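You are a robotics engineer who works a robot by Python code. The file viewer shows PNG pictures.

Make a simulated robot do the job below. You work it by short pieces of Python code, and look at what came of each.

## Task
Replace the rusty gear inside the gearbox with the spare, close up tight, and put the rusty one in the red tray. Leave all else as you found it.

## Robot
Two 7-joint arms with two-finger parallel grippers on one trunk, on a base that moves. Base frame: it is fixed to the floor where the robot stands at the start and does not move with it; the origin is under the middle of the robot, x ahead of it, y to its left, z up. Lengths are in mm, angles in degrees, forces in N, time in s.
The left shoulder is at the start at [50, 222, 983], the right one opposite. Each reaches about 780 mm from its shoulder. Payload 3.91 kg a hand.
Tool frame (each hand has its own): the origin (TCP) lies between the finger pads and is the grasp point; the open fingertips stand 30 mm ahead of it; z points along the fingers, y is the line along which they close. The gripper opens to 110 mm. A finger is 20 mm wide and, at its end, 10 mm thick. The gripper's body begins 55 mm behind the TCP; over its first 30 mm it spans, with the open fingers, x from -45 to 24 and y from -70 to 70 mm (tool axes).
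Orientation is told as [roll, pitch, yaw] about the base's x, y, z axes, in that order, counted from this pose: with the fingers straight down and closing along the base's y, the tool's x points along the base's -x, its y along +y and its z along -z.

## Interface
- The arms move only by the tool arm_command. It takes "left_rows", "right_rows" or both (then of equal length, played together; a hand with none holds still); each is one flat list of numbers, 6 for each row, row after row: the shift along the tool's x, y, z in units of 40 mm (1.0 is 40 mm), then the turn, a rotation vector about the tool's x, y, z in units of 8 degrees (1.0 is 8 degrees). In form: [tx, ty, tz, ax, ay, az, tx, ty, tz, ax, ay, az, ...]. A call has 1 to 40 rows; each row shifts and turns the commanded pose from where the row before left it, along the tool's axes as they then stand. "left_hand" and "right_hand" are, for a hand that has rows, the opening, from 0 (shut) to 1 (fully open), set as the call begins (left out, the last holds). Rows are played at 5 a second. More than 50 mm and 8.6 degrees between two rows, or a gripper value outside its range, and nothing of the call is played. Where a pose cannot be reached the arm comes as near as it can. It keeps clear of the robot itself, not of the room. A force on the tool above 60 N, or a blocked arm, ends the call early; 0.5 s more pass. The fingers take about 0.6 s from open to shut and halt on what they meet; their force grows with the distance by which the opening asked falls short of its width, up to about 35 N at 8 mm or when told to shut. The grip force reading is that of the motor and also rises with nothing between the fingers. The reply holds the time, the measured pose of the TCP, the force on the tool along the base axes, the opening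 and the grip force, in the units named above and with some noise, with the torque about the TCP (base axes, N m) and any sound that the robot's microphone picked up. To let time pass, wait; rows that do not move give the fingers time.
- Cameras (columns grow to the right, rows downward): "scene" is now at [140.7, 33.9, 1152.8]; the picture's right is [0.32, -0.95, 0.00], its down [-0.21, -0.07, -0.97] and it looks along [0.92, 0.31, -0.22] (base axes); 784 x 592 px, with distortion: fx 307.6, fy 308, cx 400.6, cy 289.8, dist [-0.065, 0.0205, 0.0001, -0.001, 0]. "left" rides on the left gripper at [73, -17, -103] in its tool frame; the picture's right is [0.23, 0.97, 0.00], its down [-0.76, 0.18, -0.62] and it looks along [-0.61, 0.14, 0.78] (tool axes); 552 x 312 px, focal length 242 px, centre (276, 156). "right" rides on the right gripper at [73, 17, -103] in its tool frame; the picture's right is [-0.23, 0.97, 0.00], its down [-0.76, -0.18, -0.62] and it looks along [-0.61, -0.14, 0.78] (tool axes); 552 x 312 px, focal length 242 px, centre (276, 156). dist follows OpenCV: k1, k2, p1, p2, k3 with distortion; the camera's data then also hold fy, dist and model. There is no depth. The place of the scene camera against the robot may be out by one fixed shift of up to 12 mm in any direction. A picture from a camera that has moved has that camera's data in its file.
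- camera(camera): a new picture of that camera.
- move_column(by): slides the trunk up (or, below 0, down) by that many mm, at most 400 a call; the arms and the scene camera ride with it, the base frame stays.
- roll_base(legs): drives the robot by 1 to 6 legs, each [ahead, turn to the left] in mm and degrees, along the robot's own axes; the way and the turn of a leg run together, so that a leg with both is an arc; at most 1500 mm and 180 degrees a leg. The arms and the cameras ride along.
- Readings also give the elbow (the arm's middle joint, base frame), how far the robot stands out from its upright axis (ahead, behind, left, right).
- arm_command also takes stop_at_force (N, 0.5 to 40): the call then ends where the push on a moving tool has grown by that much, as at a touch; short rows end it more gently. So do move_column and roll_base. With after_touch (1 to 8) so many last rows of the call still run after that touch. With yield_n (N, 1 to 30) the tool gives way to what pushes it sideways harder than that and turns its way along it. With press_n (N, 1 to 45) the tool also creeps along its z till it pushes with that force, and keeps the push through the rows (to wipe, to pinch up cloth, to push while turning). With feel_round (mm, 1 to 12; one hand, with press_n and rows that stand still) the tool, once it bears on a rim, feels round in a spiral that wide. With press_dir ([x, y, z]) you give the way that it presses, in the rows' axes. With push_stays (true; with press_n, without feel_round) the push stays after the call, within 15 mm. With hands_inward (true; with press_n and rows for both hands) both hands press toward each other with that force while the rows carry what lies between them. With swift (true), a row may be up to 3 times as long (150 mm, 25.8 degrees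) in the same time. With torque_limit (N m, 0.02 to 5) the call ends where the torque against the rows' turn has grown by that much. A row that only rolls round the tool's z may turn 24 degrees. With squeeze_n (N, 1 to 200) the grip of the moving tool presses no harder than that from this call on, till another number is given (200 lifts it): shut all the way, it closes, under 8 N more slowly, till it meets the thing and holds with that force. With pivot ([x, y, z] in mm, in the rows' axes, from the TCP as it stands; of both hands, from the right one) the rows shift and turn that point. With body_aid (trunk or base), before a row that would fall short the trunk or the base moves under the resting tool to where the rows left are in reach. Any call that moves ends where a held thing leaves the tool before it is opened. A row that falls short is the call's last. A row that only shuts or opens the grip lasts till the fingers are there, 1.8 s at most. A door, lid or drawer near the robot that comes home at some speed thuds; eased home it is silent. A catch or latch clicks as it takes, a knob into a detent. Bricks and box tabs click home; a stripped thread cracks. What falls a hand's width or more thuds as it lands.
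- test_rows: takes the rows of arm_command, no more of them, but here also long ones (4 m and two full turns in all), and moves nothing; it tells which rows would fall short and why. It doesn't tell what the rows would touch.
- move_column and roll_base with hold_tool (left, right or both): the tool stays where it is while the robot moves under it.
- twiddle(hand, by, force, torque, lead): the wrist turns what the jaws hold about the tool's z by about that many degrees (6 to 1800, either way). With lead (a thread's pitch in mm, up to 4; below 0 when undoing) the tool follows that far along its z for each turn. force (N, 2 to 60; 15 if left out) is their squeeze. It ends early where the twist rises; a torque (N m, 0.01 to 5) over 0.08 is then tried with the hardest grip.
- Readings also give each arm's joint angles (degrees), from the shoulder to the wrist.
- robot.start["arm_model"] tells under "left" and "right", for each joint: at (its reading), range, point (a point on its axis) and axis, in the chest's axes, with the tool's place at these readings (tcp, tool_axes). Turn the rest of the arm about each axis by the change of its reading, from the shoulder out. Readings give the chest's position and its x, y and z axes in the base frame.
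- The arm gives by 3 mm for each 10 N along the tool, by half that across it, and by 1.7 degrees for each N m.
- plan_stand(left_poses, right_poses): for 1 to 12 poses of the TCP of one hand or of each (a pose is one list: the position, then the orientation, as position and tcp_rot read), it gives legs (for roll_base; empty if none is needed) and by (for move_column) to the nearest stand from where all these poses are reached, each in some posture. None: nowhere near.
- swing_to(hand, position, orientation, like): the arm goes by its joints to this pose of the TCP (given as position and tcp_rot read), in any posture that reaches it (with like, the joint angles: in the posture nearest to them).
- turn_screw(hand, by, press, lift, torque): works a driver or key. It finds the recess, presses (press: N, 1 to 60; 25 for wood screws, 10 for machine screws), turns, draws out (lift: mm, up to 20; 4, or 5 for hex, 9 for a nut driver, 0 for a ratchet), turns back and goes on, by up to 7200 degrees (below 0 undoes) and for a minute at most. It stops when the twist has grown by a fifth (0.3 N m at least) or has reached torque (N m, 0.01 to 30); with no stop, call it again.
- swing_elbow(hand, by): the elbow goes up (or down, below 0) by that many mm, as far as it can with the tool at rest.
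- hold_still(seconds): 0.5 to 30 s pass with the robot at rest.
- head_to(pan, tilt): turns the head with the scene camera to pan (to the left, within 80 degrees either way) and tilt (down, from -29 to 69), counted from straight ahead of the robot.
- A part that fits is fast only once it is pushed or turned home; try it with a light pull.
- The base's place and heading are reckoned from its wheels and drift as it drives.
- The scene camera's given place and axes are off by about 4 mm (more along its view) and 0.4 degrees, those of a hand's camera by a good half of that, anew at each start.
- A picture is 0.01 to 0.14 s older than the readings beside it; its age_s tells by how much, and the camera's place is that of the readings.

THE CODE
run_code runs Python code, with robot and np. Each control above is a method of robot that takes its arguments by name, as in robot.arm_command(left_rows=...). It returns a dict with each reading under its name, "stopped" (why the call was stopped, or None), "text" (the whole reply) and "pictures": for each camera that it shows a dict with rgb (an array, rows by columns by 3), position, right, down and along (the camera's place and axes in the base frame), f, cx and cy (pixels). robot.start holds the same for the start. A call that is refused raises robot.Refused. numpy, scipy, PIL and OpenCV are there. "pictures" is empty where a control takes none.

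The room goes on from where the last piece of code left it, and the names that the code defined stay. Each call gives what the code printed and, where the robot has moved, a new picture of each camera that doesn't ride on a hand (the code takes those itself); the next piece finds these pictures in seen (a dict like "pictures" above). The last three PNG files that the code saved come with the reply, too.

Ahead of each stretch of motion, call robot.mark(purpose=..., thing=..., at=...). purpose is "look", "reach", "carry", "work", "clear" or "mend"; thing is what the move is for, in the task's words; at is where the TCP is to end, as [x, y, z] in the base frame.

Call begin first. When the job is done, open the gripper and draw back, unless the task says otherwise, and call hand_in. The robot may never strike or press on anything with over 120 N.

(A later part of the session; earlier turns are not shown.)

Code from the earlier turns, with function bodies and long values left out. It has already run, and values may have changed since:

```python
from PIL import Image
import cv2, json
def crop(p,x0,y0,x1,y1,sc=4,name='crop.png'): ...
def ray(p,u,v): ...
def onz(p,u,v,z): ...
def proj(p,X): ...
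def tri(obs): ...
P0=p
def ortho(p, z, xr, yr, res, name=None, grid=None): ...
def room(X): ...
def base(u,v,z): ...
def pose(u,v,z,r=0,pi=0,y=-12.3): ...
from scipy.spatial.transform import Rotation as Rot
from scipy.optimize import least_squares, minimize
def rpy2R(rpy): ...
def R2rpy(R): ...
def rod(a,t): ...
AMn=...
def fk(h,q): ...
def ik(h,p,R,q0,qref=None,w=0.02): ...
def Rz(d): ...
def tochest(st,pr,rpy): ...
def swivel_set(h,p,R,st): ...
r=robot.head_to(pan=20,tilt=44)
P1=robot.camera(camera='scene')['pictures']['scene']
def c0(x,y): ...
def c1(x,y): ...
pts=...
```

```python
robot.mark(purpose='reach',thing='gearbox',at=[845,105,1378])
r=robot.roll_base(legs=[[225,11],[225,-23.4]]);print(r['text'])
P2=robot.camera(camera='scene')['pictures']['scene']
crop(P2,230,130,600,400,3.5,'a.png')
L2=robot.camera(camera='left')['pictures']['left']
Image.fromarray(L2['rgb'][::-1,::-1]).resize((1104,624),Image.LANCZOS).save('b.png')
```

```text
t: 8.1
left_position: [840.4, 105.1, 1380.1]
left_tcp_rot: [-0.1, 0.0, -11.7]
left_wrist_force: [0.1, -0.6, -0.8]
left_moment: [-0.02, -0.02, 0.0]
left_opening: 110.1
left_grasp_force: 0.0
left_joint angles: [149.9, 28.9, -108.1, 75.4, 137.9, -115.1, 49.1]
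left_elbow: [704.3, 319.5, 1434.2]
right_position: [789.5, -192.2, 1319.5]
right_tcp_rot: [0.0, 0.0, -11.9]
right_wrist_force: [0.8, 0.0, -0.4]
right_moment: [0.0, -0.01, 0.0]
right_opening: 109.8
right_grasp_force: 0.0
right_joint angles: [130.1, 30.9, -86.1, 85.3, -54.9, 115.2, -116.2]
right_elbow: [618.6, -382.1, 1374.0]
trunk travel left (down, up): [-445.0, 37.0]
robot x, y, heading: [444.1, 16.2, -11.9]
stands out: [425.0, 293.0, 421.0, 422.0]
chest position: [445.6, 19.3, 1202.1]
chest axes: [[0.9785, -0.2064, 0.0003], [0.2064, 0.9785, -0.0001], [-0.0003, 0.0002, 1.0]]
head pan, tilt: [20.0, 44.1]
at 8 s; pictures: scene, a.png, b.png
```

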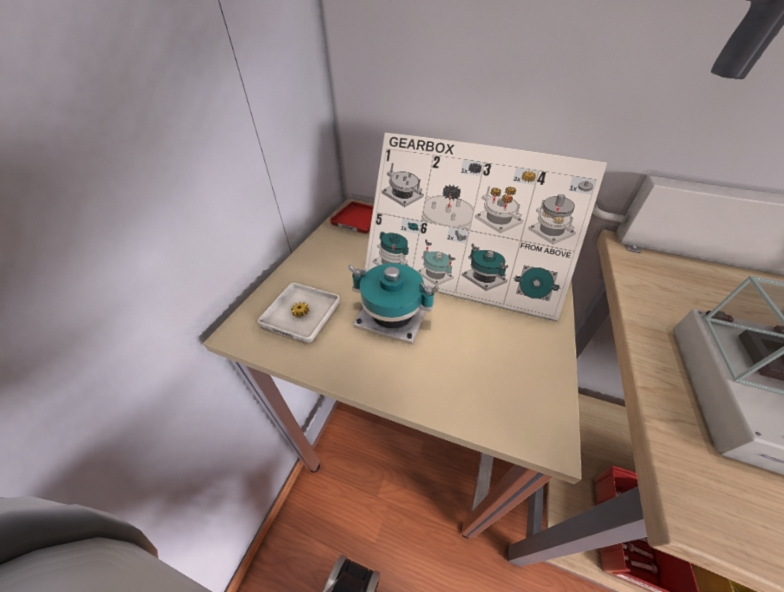

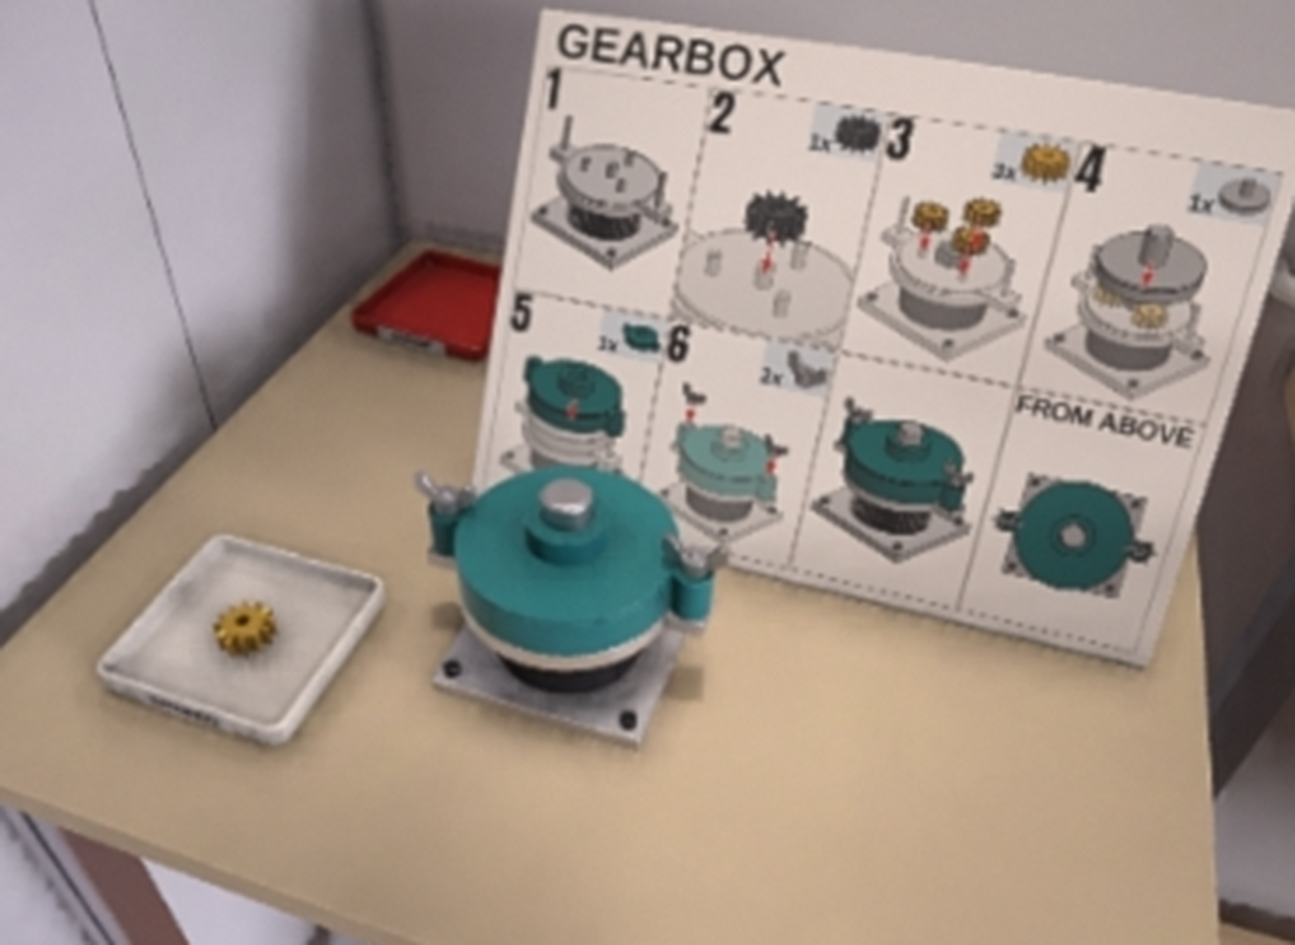

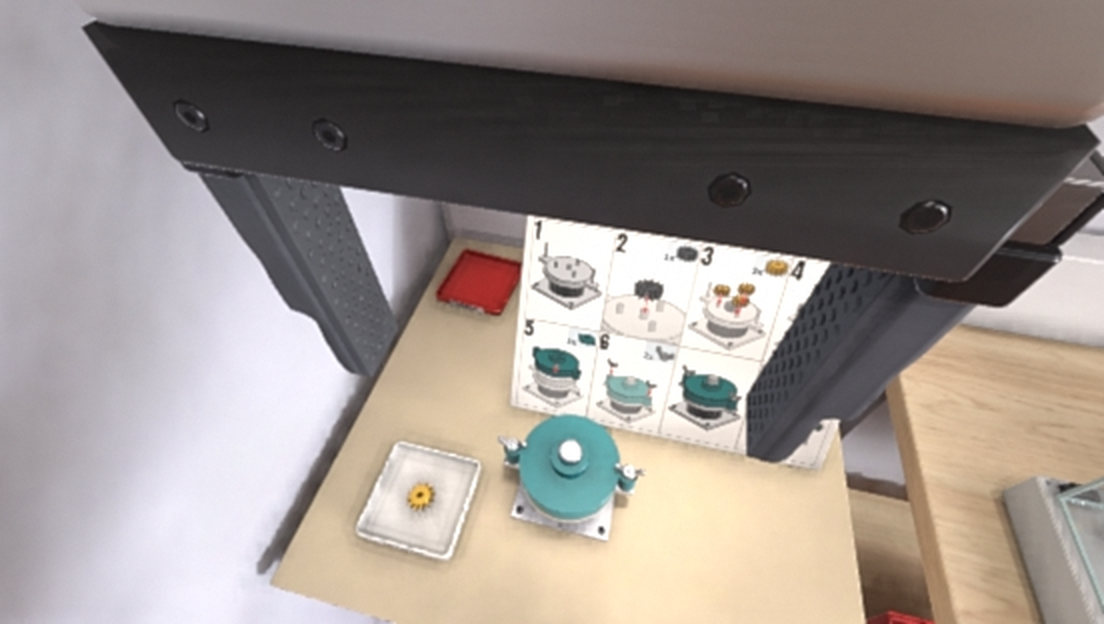

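```python
def snap(cam='left',n=4):
    rs=[robot.camera(camera=cam) for i in range(n)]
    ps=[r['pictures'][cam] for r in rs]
    p=dict(ps[-1]);p['rgb']=np.clip(np.mean([q['rgb'].astype(float) for q in ps],0)+.5,0,255).astype('u1')
    for k in('position','right','down','along'): p[k]=np.mean([q[k] for q in ps],0)
    p['r']=rs[-1]
    return p
def zoom(p,uc,vc,w,h,sc,name=None,flip=False,pts=None,ticks=10,gain=1):
    # enlarged crop with pixel ticks; flip turns by 180 degrees
    W,H=int(w*sc),int(h*sc);s=-1 if flip else 1
    xs=uc+s*((np.arange(W)+.5)/sc-w/2);ys=vc+s*((np.arange(H)+.5)/sc-h/2)
    X,Y=np.meshgrid(xs,ys)
    im=cv2.remap(p['rgb'],X.astype('f4'),Y.astype('f4'),cv2.INTER_CUBIC)
    if gain!=1: im=(255*(im/255.)**(1/gain)).astype('u1')
    im=np.ascontiguousarray(im)
    to=lambda u,v:(int(round((s*(u-uc)+w/2)*sc-.5)),int(round((s*(v-vc)+h/2)*sc-.5)))
    if ticks:
        for u in range(int((uc-w/2)//ticks*ticks),int(uc+w/2)+1,ticks):
            x=to(u,vc)[0];cv2.line(im,(x,0),(x,8),(255,0,0),1);cv2.putText(im,str(u),(x-12,20),0,0.35,(255,0,0),1)
        for v in range(int((vc-h/2)//ticks*ticks),int(vc+h/2)+1,ticks):
            y=to(uc,v)[1];cv2.line(im,(0,y),(8,y),(255,0,0),1);cv2.putText(im,str(v),(10,y+4),0,0.35,(255,0,0),1)
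    for item in (pts or []):
        uv,col=item[0],item[1]
        for u,v in np.atleast_2d(uv): cv2.circle(im,to(u,v),item[2] if len(item)>2 else 1,col,-1)
    if name: Image.fromarray(im).save(name)
    return im
P2=snap('scene');L2=snap('left');R2=snap('right')
print(list(L2['r'].keys()))
zoom(P2,393,295,110,90,10,'a.png');zoom(L2,267,76,110,90,10,'b.png',flip=True)
Image.fromarray(R2['rgb'][::-1,::-1]).resize((1104,624),Image.LANCZOS).save('c.png')
```

```text
['stopped', 'text', 'taken', 'pictures']
at 8 s; pictures: a.png, b.png, c.png
```

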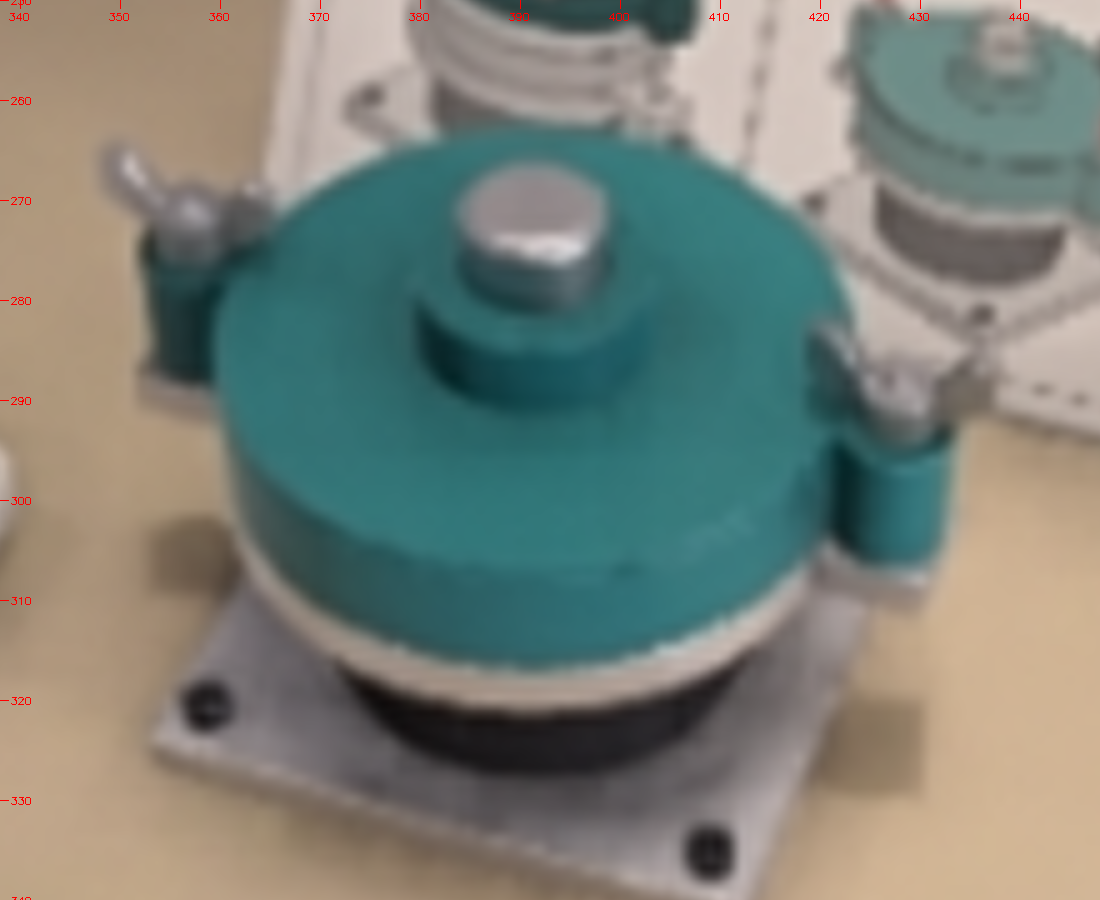

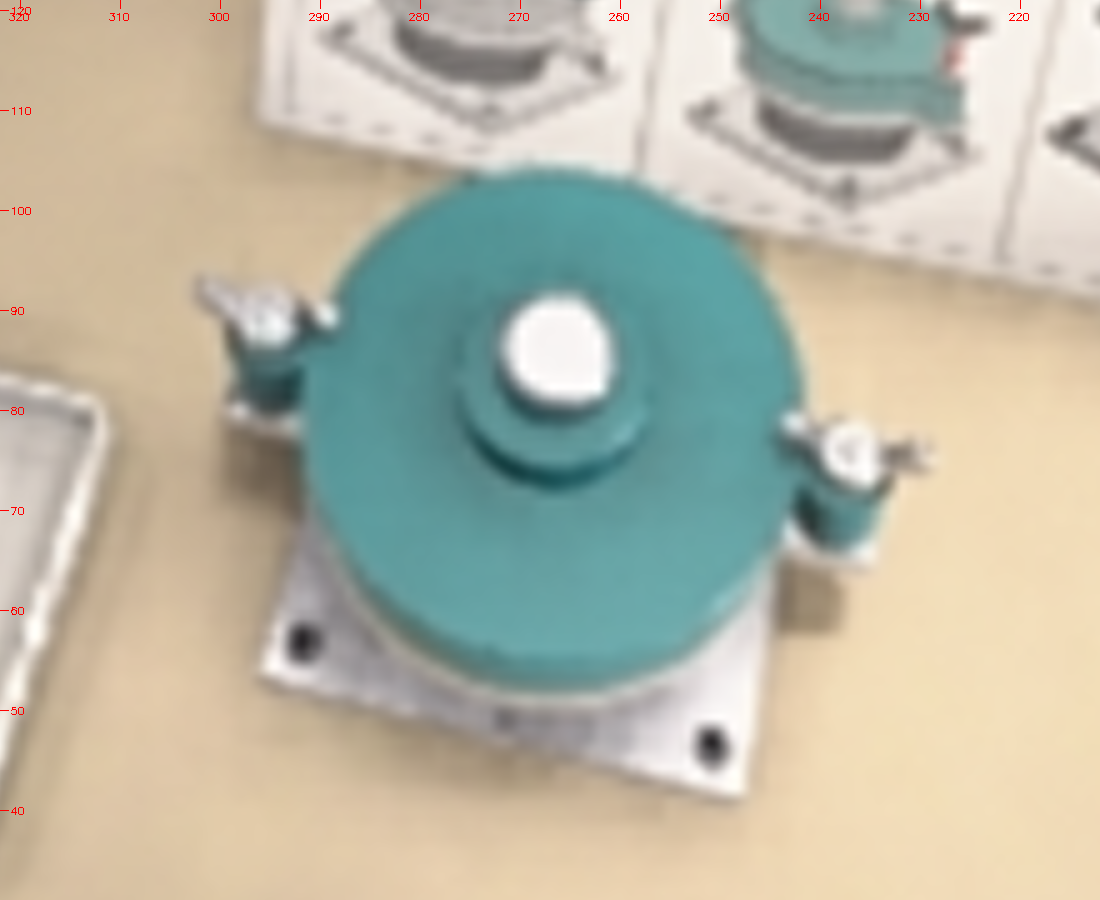

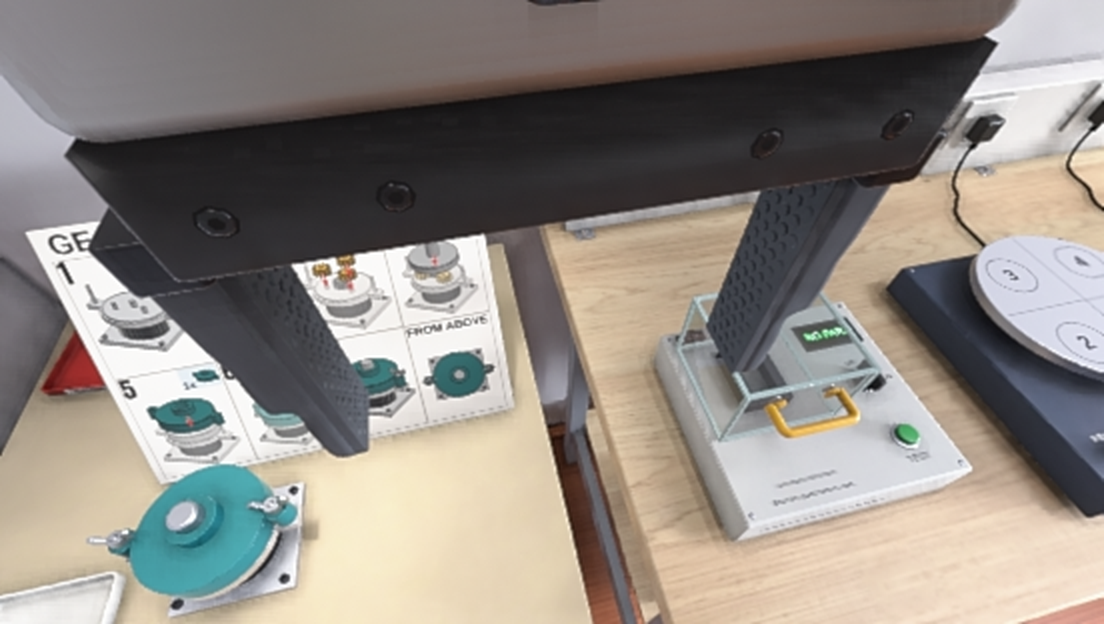

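```python
zoom(R2,455,45,130,90,8,'a.png',flip=True)
def rr(x,y): return (R2,551-(x/2-.25),311-(y/2-.25))
pts=dict(shaft=[(P2,391.3,270.8),(L2,266.2,86.2),rr(180,517)],
 nutR=[(P2,427.7,288.3),(L2,237,76),rr(268,507)],
 nutL=[(P2,357,270.5),(L2,295.5,89.7),rr(117,539)],
 boltFL=[(P2,358.6,320.4),(L2,291.7,56.7),rr(177,605)],boltFR=[(P2,409,335),(L2,250.8,46.3),rr(285,578)],
 wRo=[(P2,436.5,285),(L2,229.7,75.3)],wRi=[(P2,420.5,283),(L2,243,78.7)],wLo=[(P2,349.7,265.7),(L2,301.7,92.5)],wLi=[(P2,363.5,269),(L2,289.2,89.4)])
G={}
for k,o in pts.items():
    X,e=tri(o);G[k]=X;print(k,X,room(X),e)
    if len(o)==3: print('    hands only',tri(o[1:]), 'scene+left',tri(o[:2])[0])
```

```text
shaft [978.1  90.4 966.8] [936.4 296.7 966.8] [array([3.8, 1. ]), array([ 1.7, -0.1]), array([ 2.3, -0.2])]
    hands only (array([977.8,  86.8, 966.5]), [array([ 0.1, -0.4]), array([-0. ,  0.5])]) scene+left [973.6  91.4 974.5]
nutR [963.7  24.6 947.6] [936.4 229.4 947.6] [array([3.7, 0.8]), array([ 1.8, -0.2]), array([1.7, 0. ])]
    hands only (array([962.7,  21. , 948.9]), [array([ 0.1, -0.5]), array([-0. ,  0.6])]) scene+left [960.2  26.4 954.4]
nutL [995.1 157.7 943.3] [938.7 366.  943.3] [array([4. , 1.7]), array([1.4, 0. ]), array([ 3.6, -0.4])]
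    hands only (array([996.5, 154.9, 938.4]), [array([ 0.1, -0.3]), array([-0. ,  0.4])]) scene+left [988.3 157.6 954.7]
boltFL [944.6 150.1 862.1] [891.  347.9 862.1] [array([3.9, 1.2]), array([1.6, 0.1]), array([ 2.6, -0.8])]
    hands only (array([944.7, 146.2, 860.6]), [array([ 0., -0.]), array([-0. ,  0.1])]) scene+left [938.7 150.  874.3]
boltFR [924.   49.8 861.2] [892.2 245.5 861.2] [array([4. , 1.2]), array([1.6, 0.5]), array([ 2.2, -0.9])]
    hands only (array([923.5,  45.7, 860.9]), [array([-0. ,  0.2]), array([-0. , -0.3])]) scene+left [917.8  51.9 874.4]
wRo [953.5  12.7 969.8] [928.9 215.6 969.8] [array([ 2.5, -0.7]), array([ 1.9, -0.6])]
wRi [963.1  39.9 962.1] [932.5 244.1 962.1] [array([ 2.5, -0.6]), array([ 1.9, -0.6])]
wLo [991.7 171.5 961.5] [932.4 378.9 961.5] [array([ 2.5, -0.6]), array([ 2. , -0.8])]
wLi [983.8 143.1 963.9] [930.7 349.4 963.9] [array([ 2.9, -0.7]), array([ 2.2, -0.9])]
at 8 s; pictures: a.png
```

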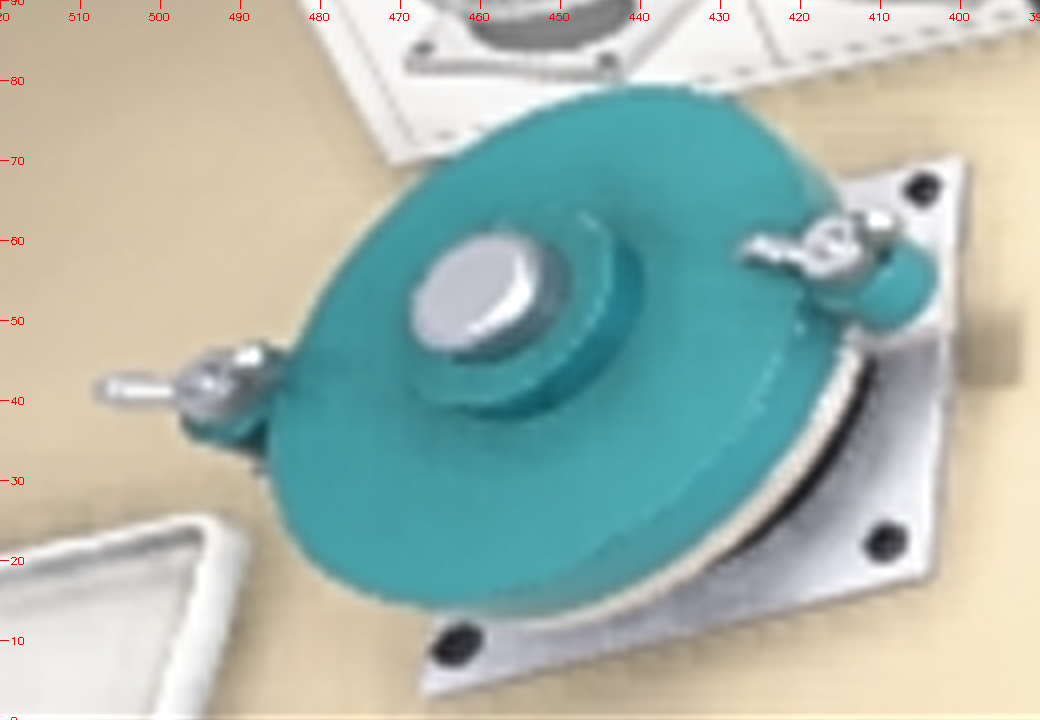

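```python
from scipy.interpolate import PchipInterpolator
S={}
LOG=[]
def upd(r,show=True):
    S['r']=r;S['p']=np.array(r['left_position'],float);S['rpy']=np.array(r['left_tcp_rot'],float);S['R']=rpy2R(S['rpy']);S['q']=np.array(r['left_joint angles'])
    S['F']=np.array(r['left_wrist_force']);S['M']=np.array(r['left_moment'])
    LOG.append(r['text'])
    if show:
        print('t',r['t'],'p',S['p'],'rpy',S['rpy'],'F',S['F'],'M',r['left_moment'],'open',r['left_opening'],'grip',r['left_grasp_force'])
        print('    q',S['q'].round(),'elbow(room)',room(np.array(r['left_elbow'])).round(),'chest z',r['chest position'][2],'stopped',r['stopped'])
        known=('t:','left_','right_','trunk','robot x','stands','chest','head')
        for l in r['text'].split('\n'):
            if not l.startswith(known) and l.strip(): print('    >>',l)
    return r
def mkrows(p0,R0,poses):
    rows=[];p,R=p0,R0
    for pn,Rn in poses:
        rows+=list(R.T@(pn-p)/40)+list(np.degrees(Rot.from_matrix(R.T@Rn).as_rotvec())/8);p,R=pn,Rn
    return [float(x) for x in rows]
def path(p0,rpy0,wps,step=35,dstep=8,ease=True,blend=25):
    # wps: [x,y,z,roll,pitch,yaw]; corners are rounded, ends are eased
    W=np.array([np.r_[p0,rpy0]]+[np.array(w,float) for w in wps])
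    cost=lambda a,b:max(np.linalg.norm((b-a)[:3])/step,np.linalg.norm((b-a)[3:])/dstep,1e-6)
    pts=[W[0]]
    for i in range(1,len(W)-1):
        la=np.linalg.norm((W[i]-W[i-1])[:3]);lb=np.linalg.norm((W[i+1]-W[i])[:3])
        a=W[i]+(W[i-1]-W[i])*min(.45,blend/max(la,1e-6));b=W[i]+(W[i+1]-W[i])*min(.45,blend/max(lb,1e-6))
        for t in np.linspace(0,1,9): pts.append((1-t)**2*a+2*t*(1-t)*W[i]+t*t*b)
    pts.append(W[-1]);pts=np.array(pts)
    c=np.r_[0,np.cumsum([cost(pts[i],pts[i+1]) for i in range(len(pts)-1)])]
    n=max(1,int(np.ceil(c[-1]+(1.5 if ease and c[-1]>1 else 0))))
    w=np.ones(n)
    if ease and n>=4: w[0]=.5;w[-1]=.35;w[-2]=.75
    while c[-1]/w.sum()>1.0: w=np.r_[w[:1],1,w[1:]]
    s=np.cumsum(w)/w.sum()*c[-1]
    Q=np.array([np.interp(s,c,pts[:,k]) for k in range(6)]).T
    return [(q[:3],rpy2R(q[3:])) for q in Q]
def go(wps,step=35,dstep=8,opening=None,tail=0,blend=25,ease=True,test=False,p0=None,rpy0=None,show=True,**kw):
    p0=S['p'] if p0 is None else np.array(p0,float);rpy0=S['rpy'].copy() if rpy0 is None else np.array(rpy0,float)
    y1=wps[0][5]
    if 'yawc' in S: rpy0[2]+=360*round((S['yawc']-rpy0[2])/360)
    poses=path(p0,rpy0,wps,step,dstep,ease,blend)
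    rows=mkrows(p0,rpy2R(rpy0),poses)+[0.]*6*tail
    if test: print(len(rows)//6,'rows',robot.test_rows(left_rows=rows)['text']);return
    if opening is not None: kw['left_hand']=opening/110
    r=robot.arm_command(left_rows=rows,**kw);S['yawc']=wps[-1][5]
    return upd(r,show)
def still(t=.5,show=True): return upd(robot.hold_still(seconds=t),show)
def showL(p,name='a.png',sc=2): Image.fromarray(p['rgb'][::-1,::-1]).resize((552*sc,312*sc),Image.LANCZOS).save(name)
upd(r)
robot.mark(purpose='reach',thing='right wing nut',at=[963,22,972])
go([[945,35,1075,0,0,-35]],step=40,opening=40)
A1=snap();showL(A1)
```

```text
t 8.1 p [ 840.4  105.1 1380.1] rpy [ -0.1   0.  -11.7] F [ 0.1 -0.6 -0.8] M [-0.02, -0.02, 0.0] open 110.1 grip 0.0
    q [ 150.   29. -108.   75.  138. -115.   49.] elbow(room) [ 620.  462. 1434.] chest z 1202.1 stopped None
t 10.6 p [ 947.4   35.1 1074.5] rpy [  0.    0.2 -35.2] F [-0.8 -0.1 -0.4] M [0.0, 0.02, 0.01] open 40.3 grip 0.0
    q [ 116.   26. -117.   87.  115.  -78.   30.] elbow(room) [ 730.  448. 1317.] chest z 1202.1 stopped None
    >> left joints allow a turn about the tool's z of: [200.0, -150.0]
at 11 s; pictures: scene, a.png
```

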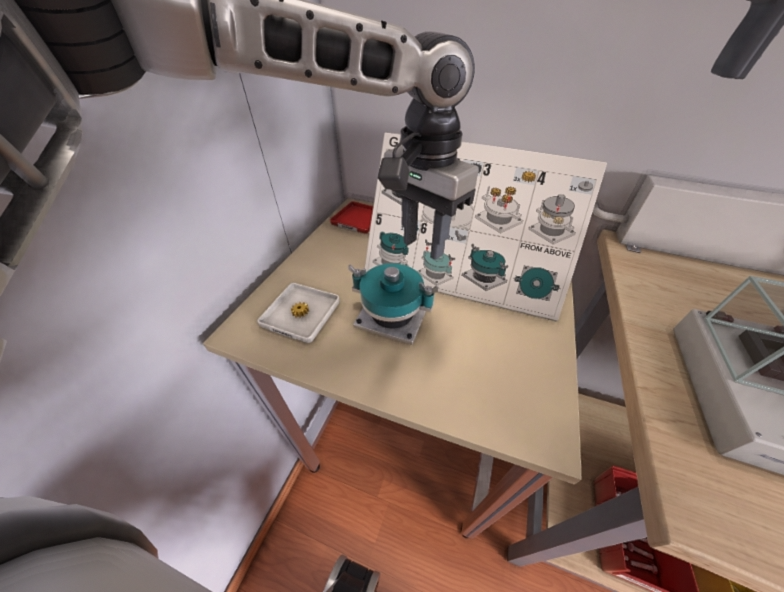

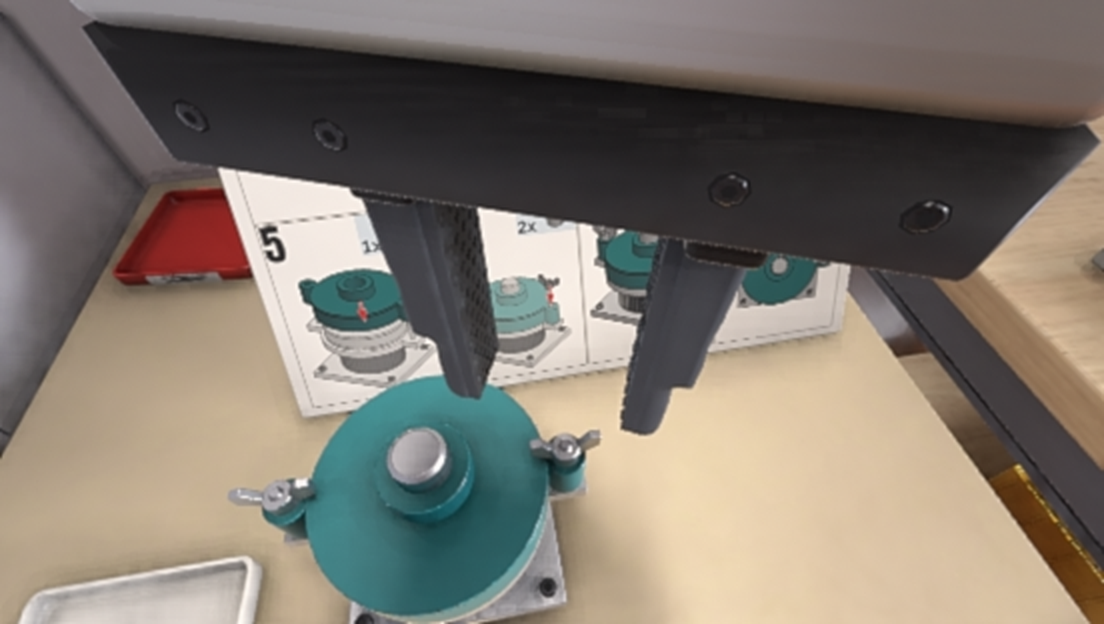

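```python
r=A1['r'];print(r['text'][:300])
def toolpose(p):
    # tool pose from the camera data (nominal mount)
    return p['tp'],p['tR']
A1['tp']=S['p'].copy();A1['tR']=S['R'].copy();A1['open']=40.3
np.set_printoptions(precision=4,suppress=True)
Rc=np.array([A1['right'],A1['down'],A1['along']]).T
print(S['R'].T@(A1['position']-S['p']));print((S['R'].T@Rc).T)
np.set_printoptions(precision=1,suppress=True)
def T(p,X): return p['tp']+np.atleast_2d(X)@p['tR'].T
def fingerpts(o):
    return np.array([[x,s*(o/2+d),z] for s in(1,-1) for x in(10,-10) for d in(0,10) for z in(30,0)])
zoom(A1,275,110,160,100,7,'a.png',flip=True,pts=[(proj(A1,T(A1,fingerpts(40.3))),(255,255,0),2)],gain=1.5)
zoom(A1,268,84,60,50,16,'b.png',flip=True,ticks=5)
zoom(A1,414,62,60,50,16,'c.png',flip=True,ticks=5)
```

```text
taken
[  73.8411  -17.4461 -103.4429]
[[ 0.2264  0.974  -0.0004]
 [-0.7616  0.1768 -0.6235]
 [-0.6072  0.1414  0.7818]]
at 11 s; pictures: a.png, b.png, c.png
```

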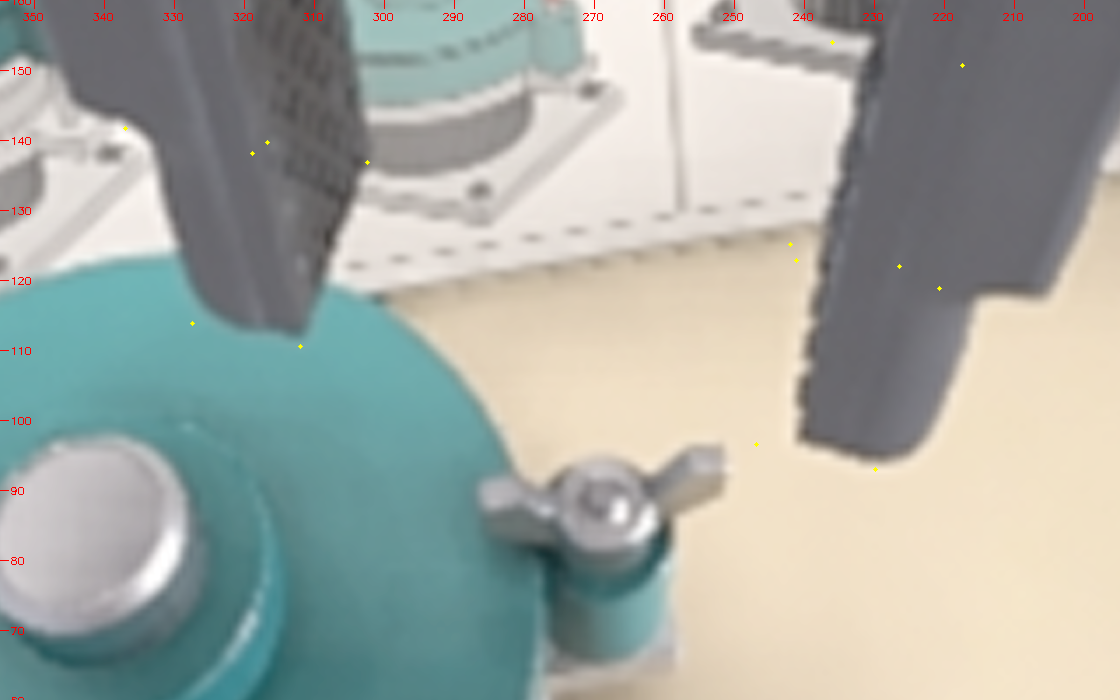

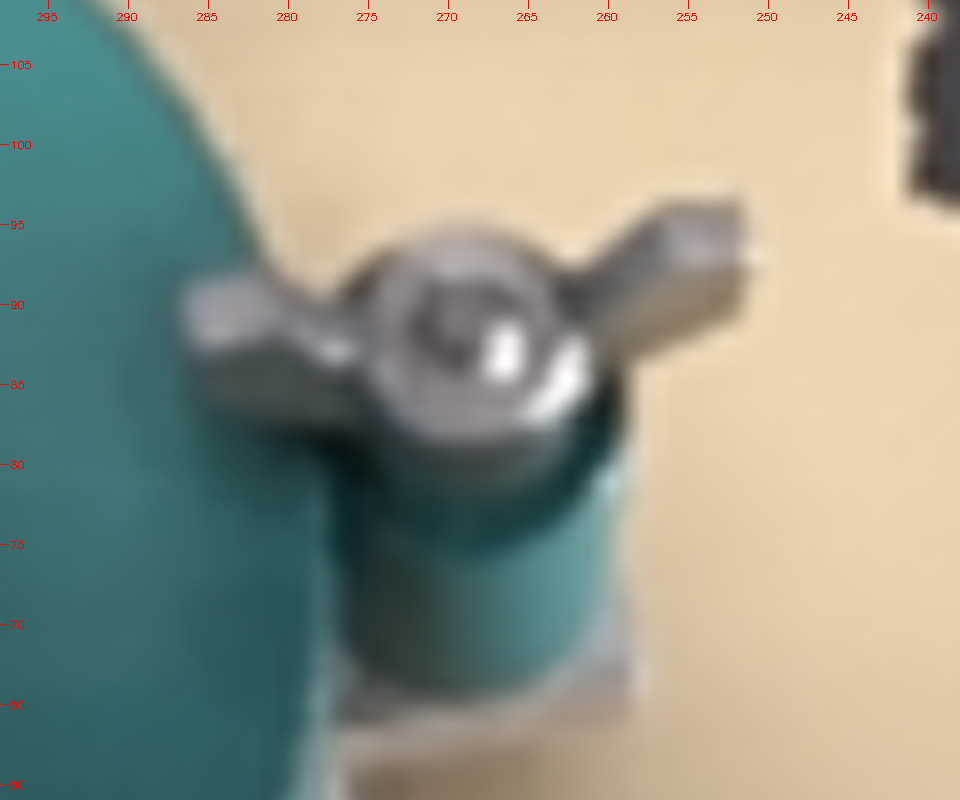

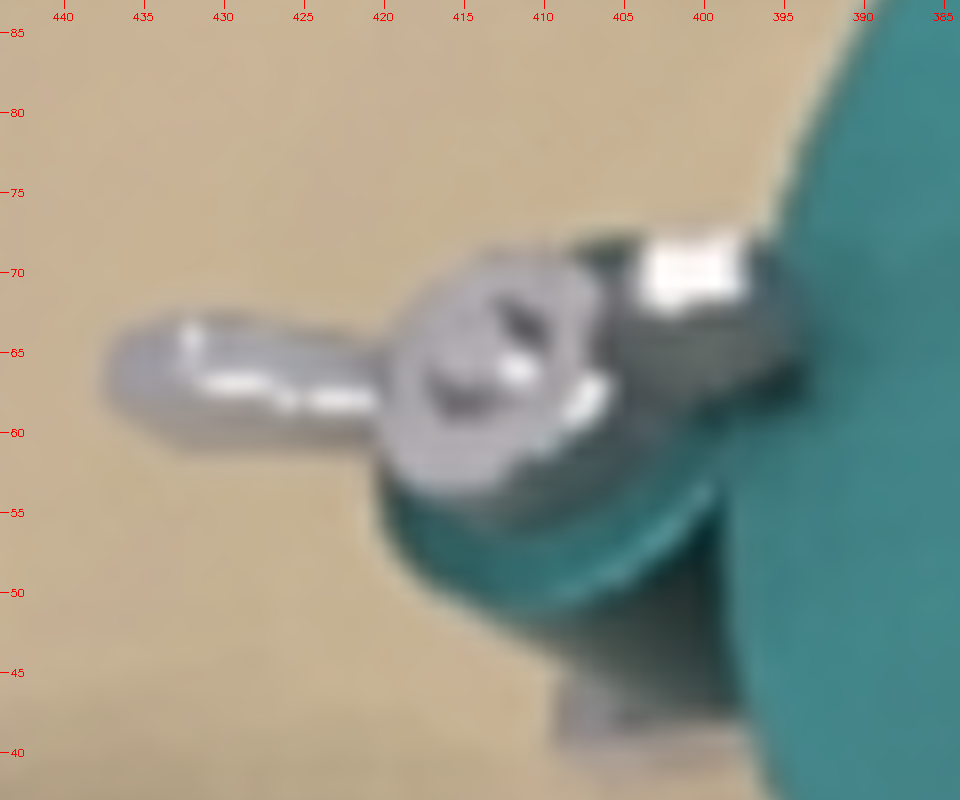

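```python
np.set_printoptions(precision=2,suppress=True)
for i in range(4):
    r=robot.hold_still(seconds=.5);q=robot.camera(camera='left')['pictures']['left'];q2=robot.camera(camera='left')['pictures']['left']
    print(r['left_position'],r['left_tcp_rot'],r['left_joint angles'],r['left_wrist_force'],r['left_moment'],q['position'],q2['position'],q['along']*1000)
upd(r,False)
pts=dict(shaft=[(A1,342.8,84),(L2,266.2,86.2),rr(180,517)],
 nutR=[(A1,268.7,88),(L2,237,76),rr(268,507)],
 nutL=[(A1,413.3,64),(L2,295.5,89.7),rr(117,539)],
 wRo=[(A1,254,94.5),(L2,230.5,75.5)],wRi=[(A1,283.8,89.5),(L2,242.5,78.6)],wLo=[(A1,434.5,64.5),(L2,301.5,92.3)],wLi=[(A1,400.7,70),(L2,289.2,89.4)])
for k,o in pts.items():
    X,e=tri(o);G[k]=X;print(k,X,room(X),e)
for a,b in(((254,94.5),(283.8,89.5)),((400.7,70),(434.5,64.5))):
    a=onz(A1,*a,955);b=onz(A1,*b,955);print(a,b,np.degrees(np.arctan2(*(b-a)[1::-1])),np.linalg.norm(b-a))
```

```text
[947.3, 34.9, 1074.6] [0.0, 0.2, -35.3] [116.1, 25.7, -116.6, 86.9, 114.7, -78.1, 29.7] [0.6, 0.8, 0.0] [0.01, 0.01, -0.01] [ 877.1   63.1 1178.3] [ 877.1   63.1 1178.3] [ 575.9 -233.  -783.6]
[947.3, 35.0, 1074.7] [0.0, 0.2, -35.2] [116.2, 25.7, -116.6, 86.9, 114.8, -78.1, 29.7] [0.1, -0.6, 0.1] [-0.03, -0.03, 0.01] [ 877.    63.2 1178.4] [ 877.    63.2 1178.4] [ 576.1 -232.9 -783.5]
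[947.3, 35.1, 1074.7] [0.0, 0.2, -35.2] [116.2, 25.7, -116.6, 86.9, 114.8, -78.1, 29.7] [-0.2, -0.5, -0.7] [0.0, -0.05, 0.0] [ 877.1   63.2 1178.4] [ 877.1   63.2 1178.4] [ 576.1 -232.9 -783.5]
[947.3, 35.1, 1074.7] [0.0, 0.2, -35.2] [116.2, 25.7, -116.6, 86.9, 114.8, -78.1, 29.7] [0.0, -0.8, 0.1] [0.01, 0.01, 0.03] [ 877.1   63.2 1178.4] [ 877.1   63.2 1178.4] [ 576.  -232.9 -783.5]
shaft [978.15  87.03 966.36] [937.16 293.4  966.36] [array([-0.6, -0.4]), array([ 0.2, -0.2]), array([0.1, 0.6])]
nutR [962.88  20.92 949.18] [936.32 225.57 949.18] [array([-0. , -0.5]), array([ 0. , -0.4]), array([0. , 0.7])]
nutL [996.39 155.64 939.65] [940.36 364.33 939.65] [array([-2.6, -0.1]), array([ 0.4, -0.1]), array([0.9, 0.3])]
wRo [953.1   11.48 976.95] [928.78 214.26 976.95] [array([-0.2, -0.4]), array([0. , 0.2])]
wRi [ 947.4    40.81 1006.22] [ 916.96  241.7  1006.22] [array([-0.5,  0.4]), array([ 0.2, -0.1])]
wLo [993.7  166.73 961.18] [935.37 374.59 961.18] [array([ 0. , -0.4]), array([-0. ,  0.2])]
wLi [986.74 138.2  962.8 ] [934.64 345.24 962.8 ] [array([ 0. , -0.4]), array([-0. ,  0.1])]
[961.86   5.86 955.  ] [968.07  34.71 955.  ] 77.85805936441442 29.518619299195734
[991.02 140.88 955.  ] [997.37 169.65 955.  ] 77.54882831350044 29.467838988081997
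at 13 s; pictures: scene
```

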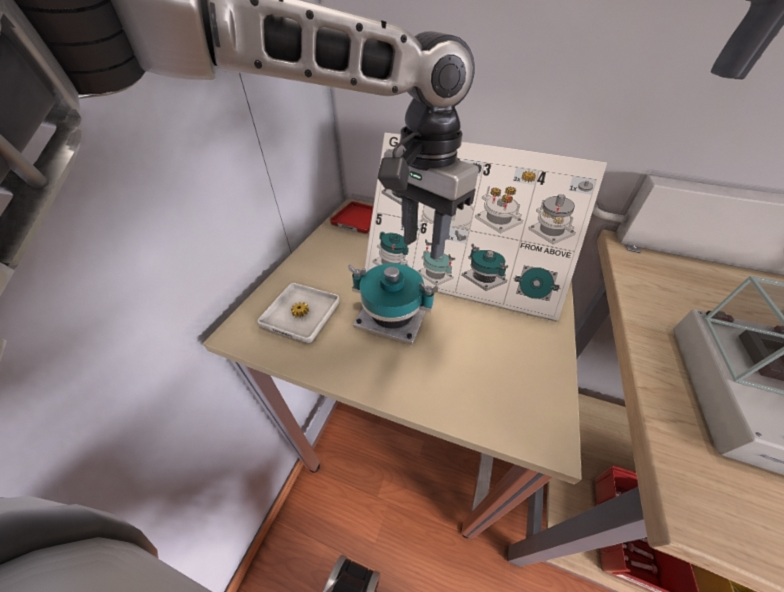

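```python
def shot(n=4):
    p=snap('left',n);Rc=np.array([p['right'],p['down'],p['along']]).T
    u,_,vt=np.linalg.svd(Rc);Rc=u@vt
    p['tR']=Rc@RcN.T;p['tp']=p['position']-p['tR']@tcN;p['open']=S['r']['left_opening'];p['rp']=S['p'].copy();p['rrpy']=S['rpy'].copy()
    return p
Rc=np.array([q['right'],q['down'],q['along']]).T;u,_,vt=np.linalg.svd(Rc);Rc=u@vt
RcN=S['R'].T@Rc;tcN=S['R'].T@(q['position']-S['p']);print(tcN,RcN.T)
q_prev=S['q'].copy();p_prev=S['p'].copy()
go([[963,21,1005,0,0,-102.3]],step=30,dstep=8.3,opening=32)
A2=shot();showL(A2)
print(A2['tp'],R2rpy(A2['tR']))
zoom(A2,275,110,160,100,7,'b.png',flip=True,pts=[(proj(A2,T(A2,fingerpts(35.5))),(255,255,0),2)],gain=1.3)
```

```text
[  73.92  -17.5  -103.44] [[ 0.23  0.97 -0.  ]
 [-0.76  0.18 -0.62]
 [-0.61  0.14  0.78]]
t 14.9 p [ 959.8   20.9 1004.4] rpy [   0.1    0.  -102.1] F [-0.6  0.1 -0.2] M [-0.01, 0.02, -0.01] open 32.2 grip 0.0
    q [ 104.   24. -113.   82.  105.  -75.  -36.] elbow(room) [ 754.  438. 1266.] chest z 1202.5 stopped None
    >> left joints allow a turn about the tool's z of: [130.0, -220.0]
[ 960.61   20.53 1005.1 ] [   0.      0.05 -102.12]
at 15 s; pictures: scene, a.png, b.png
```

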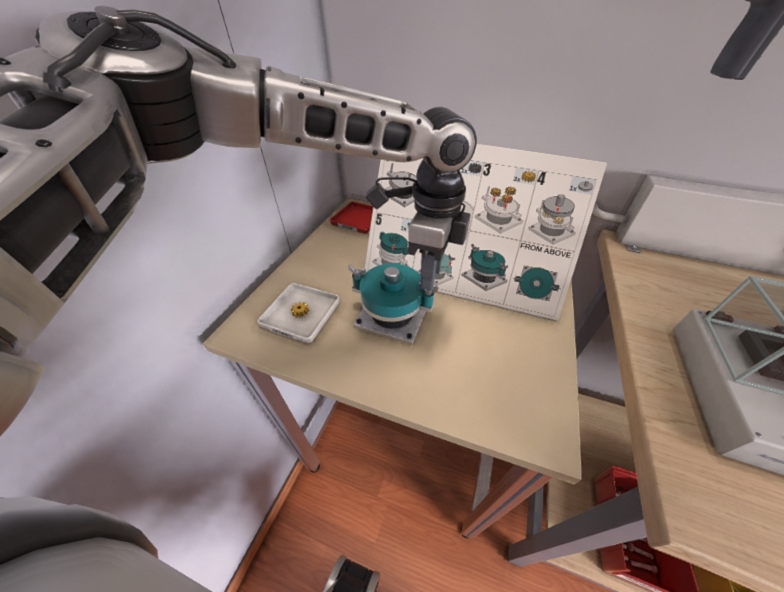

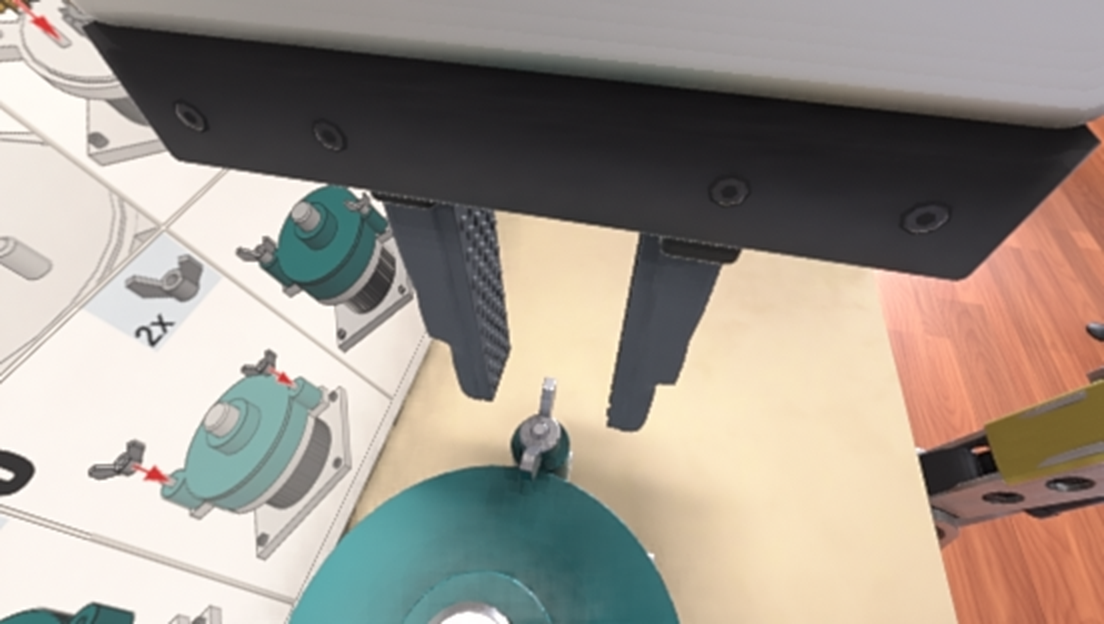

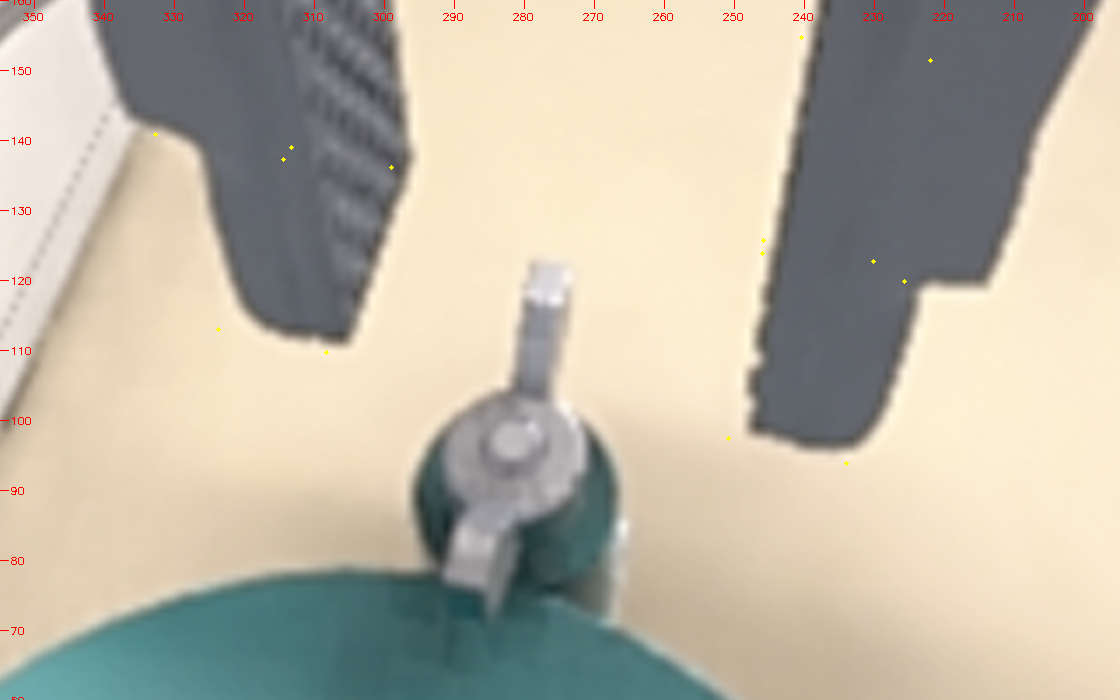

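```python
still()
A2b=shot(1);print(A2b['tp'],R2rpy(A2b['tR']))
def fixtool(p):
    Rc=np.array([p['right'],p['down'],p['along']]).T;u,_,vt=np.linalg.svd(Rc);Rc=u@vt
    p['tR']=Rc@RcN.T;p['tp']=p['position']-p['tR']@tcN
for p in(L2,A1): fixtool(p);print(p['tp'],R2rpy(p['tR']))
def tile(ims,name,cols=3):
    h=max(i.shape[0] for i in ims);w=max(i.shape[1] for i in ims);rows=(len(ims)+cols-1)//cols
    o=np.zeros((rows*h,cols*w,3),'u1')
    for k,i in enumerate(ims): o[k//cols*h:k//cols*h+i.shape[0],k%cols*w:k%cols*w+i.shape[1]]=i
    Image.fromarray(o).save(name)
tile([zoom(L2,360,135,44,44,9,flip=True,ticks=5,gain=1.5),zoom(L2,168,92,44,44,9,flip=True,ticks=5,gain=1.5),zoom(A1,312,125,44,44,9,flip=True,ticks=5,gain=1.5),zoom(A1,235,105,44,44,9,flip=True,ticks=5,gain=1.5),zoom(A2,306,125,44,44,9,flip=True,ticks=5,gain=1.5),zoom(A2,242,105,44,44,9,flip=True,ticks=5,gain=1.5)],'a.png')
zoom(A2,281,96,60,60,15,'b.png',flip=True,ticks=5)
```

```text
t 15.4 p [ 959.7   20.8 1004.6] rpy [   0.2    0.  -102. ] F [0.5 0.6 0. ] M [0.01, 0.01, 0.01] open 32.2 grip 0.0
    q [ 104.   24. -113.   83.  105.  -75.  -36.] elbow(room) [ 754.  438. 1266.] chest z 1202.5 stopped None
[ 959.88   21.47 1004.25] [   0.02    0.01 -101.93]
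[ 840.88  106.45 1380.06] [ -0.21   0.1  -11.75]
[ 947.42   35.1  1074.45] [ -0.02   0.23 -35.2 ]
at 15 s; pictures: scene, a.png, b.png
```

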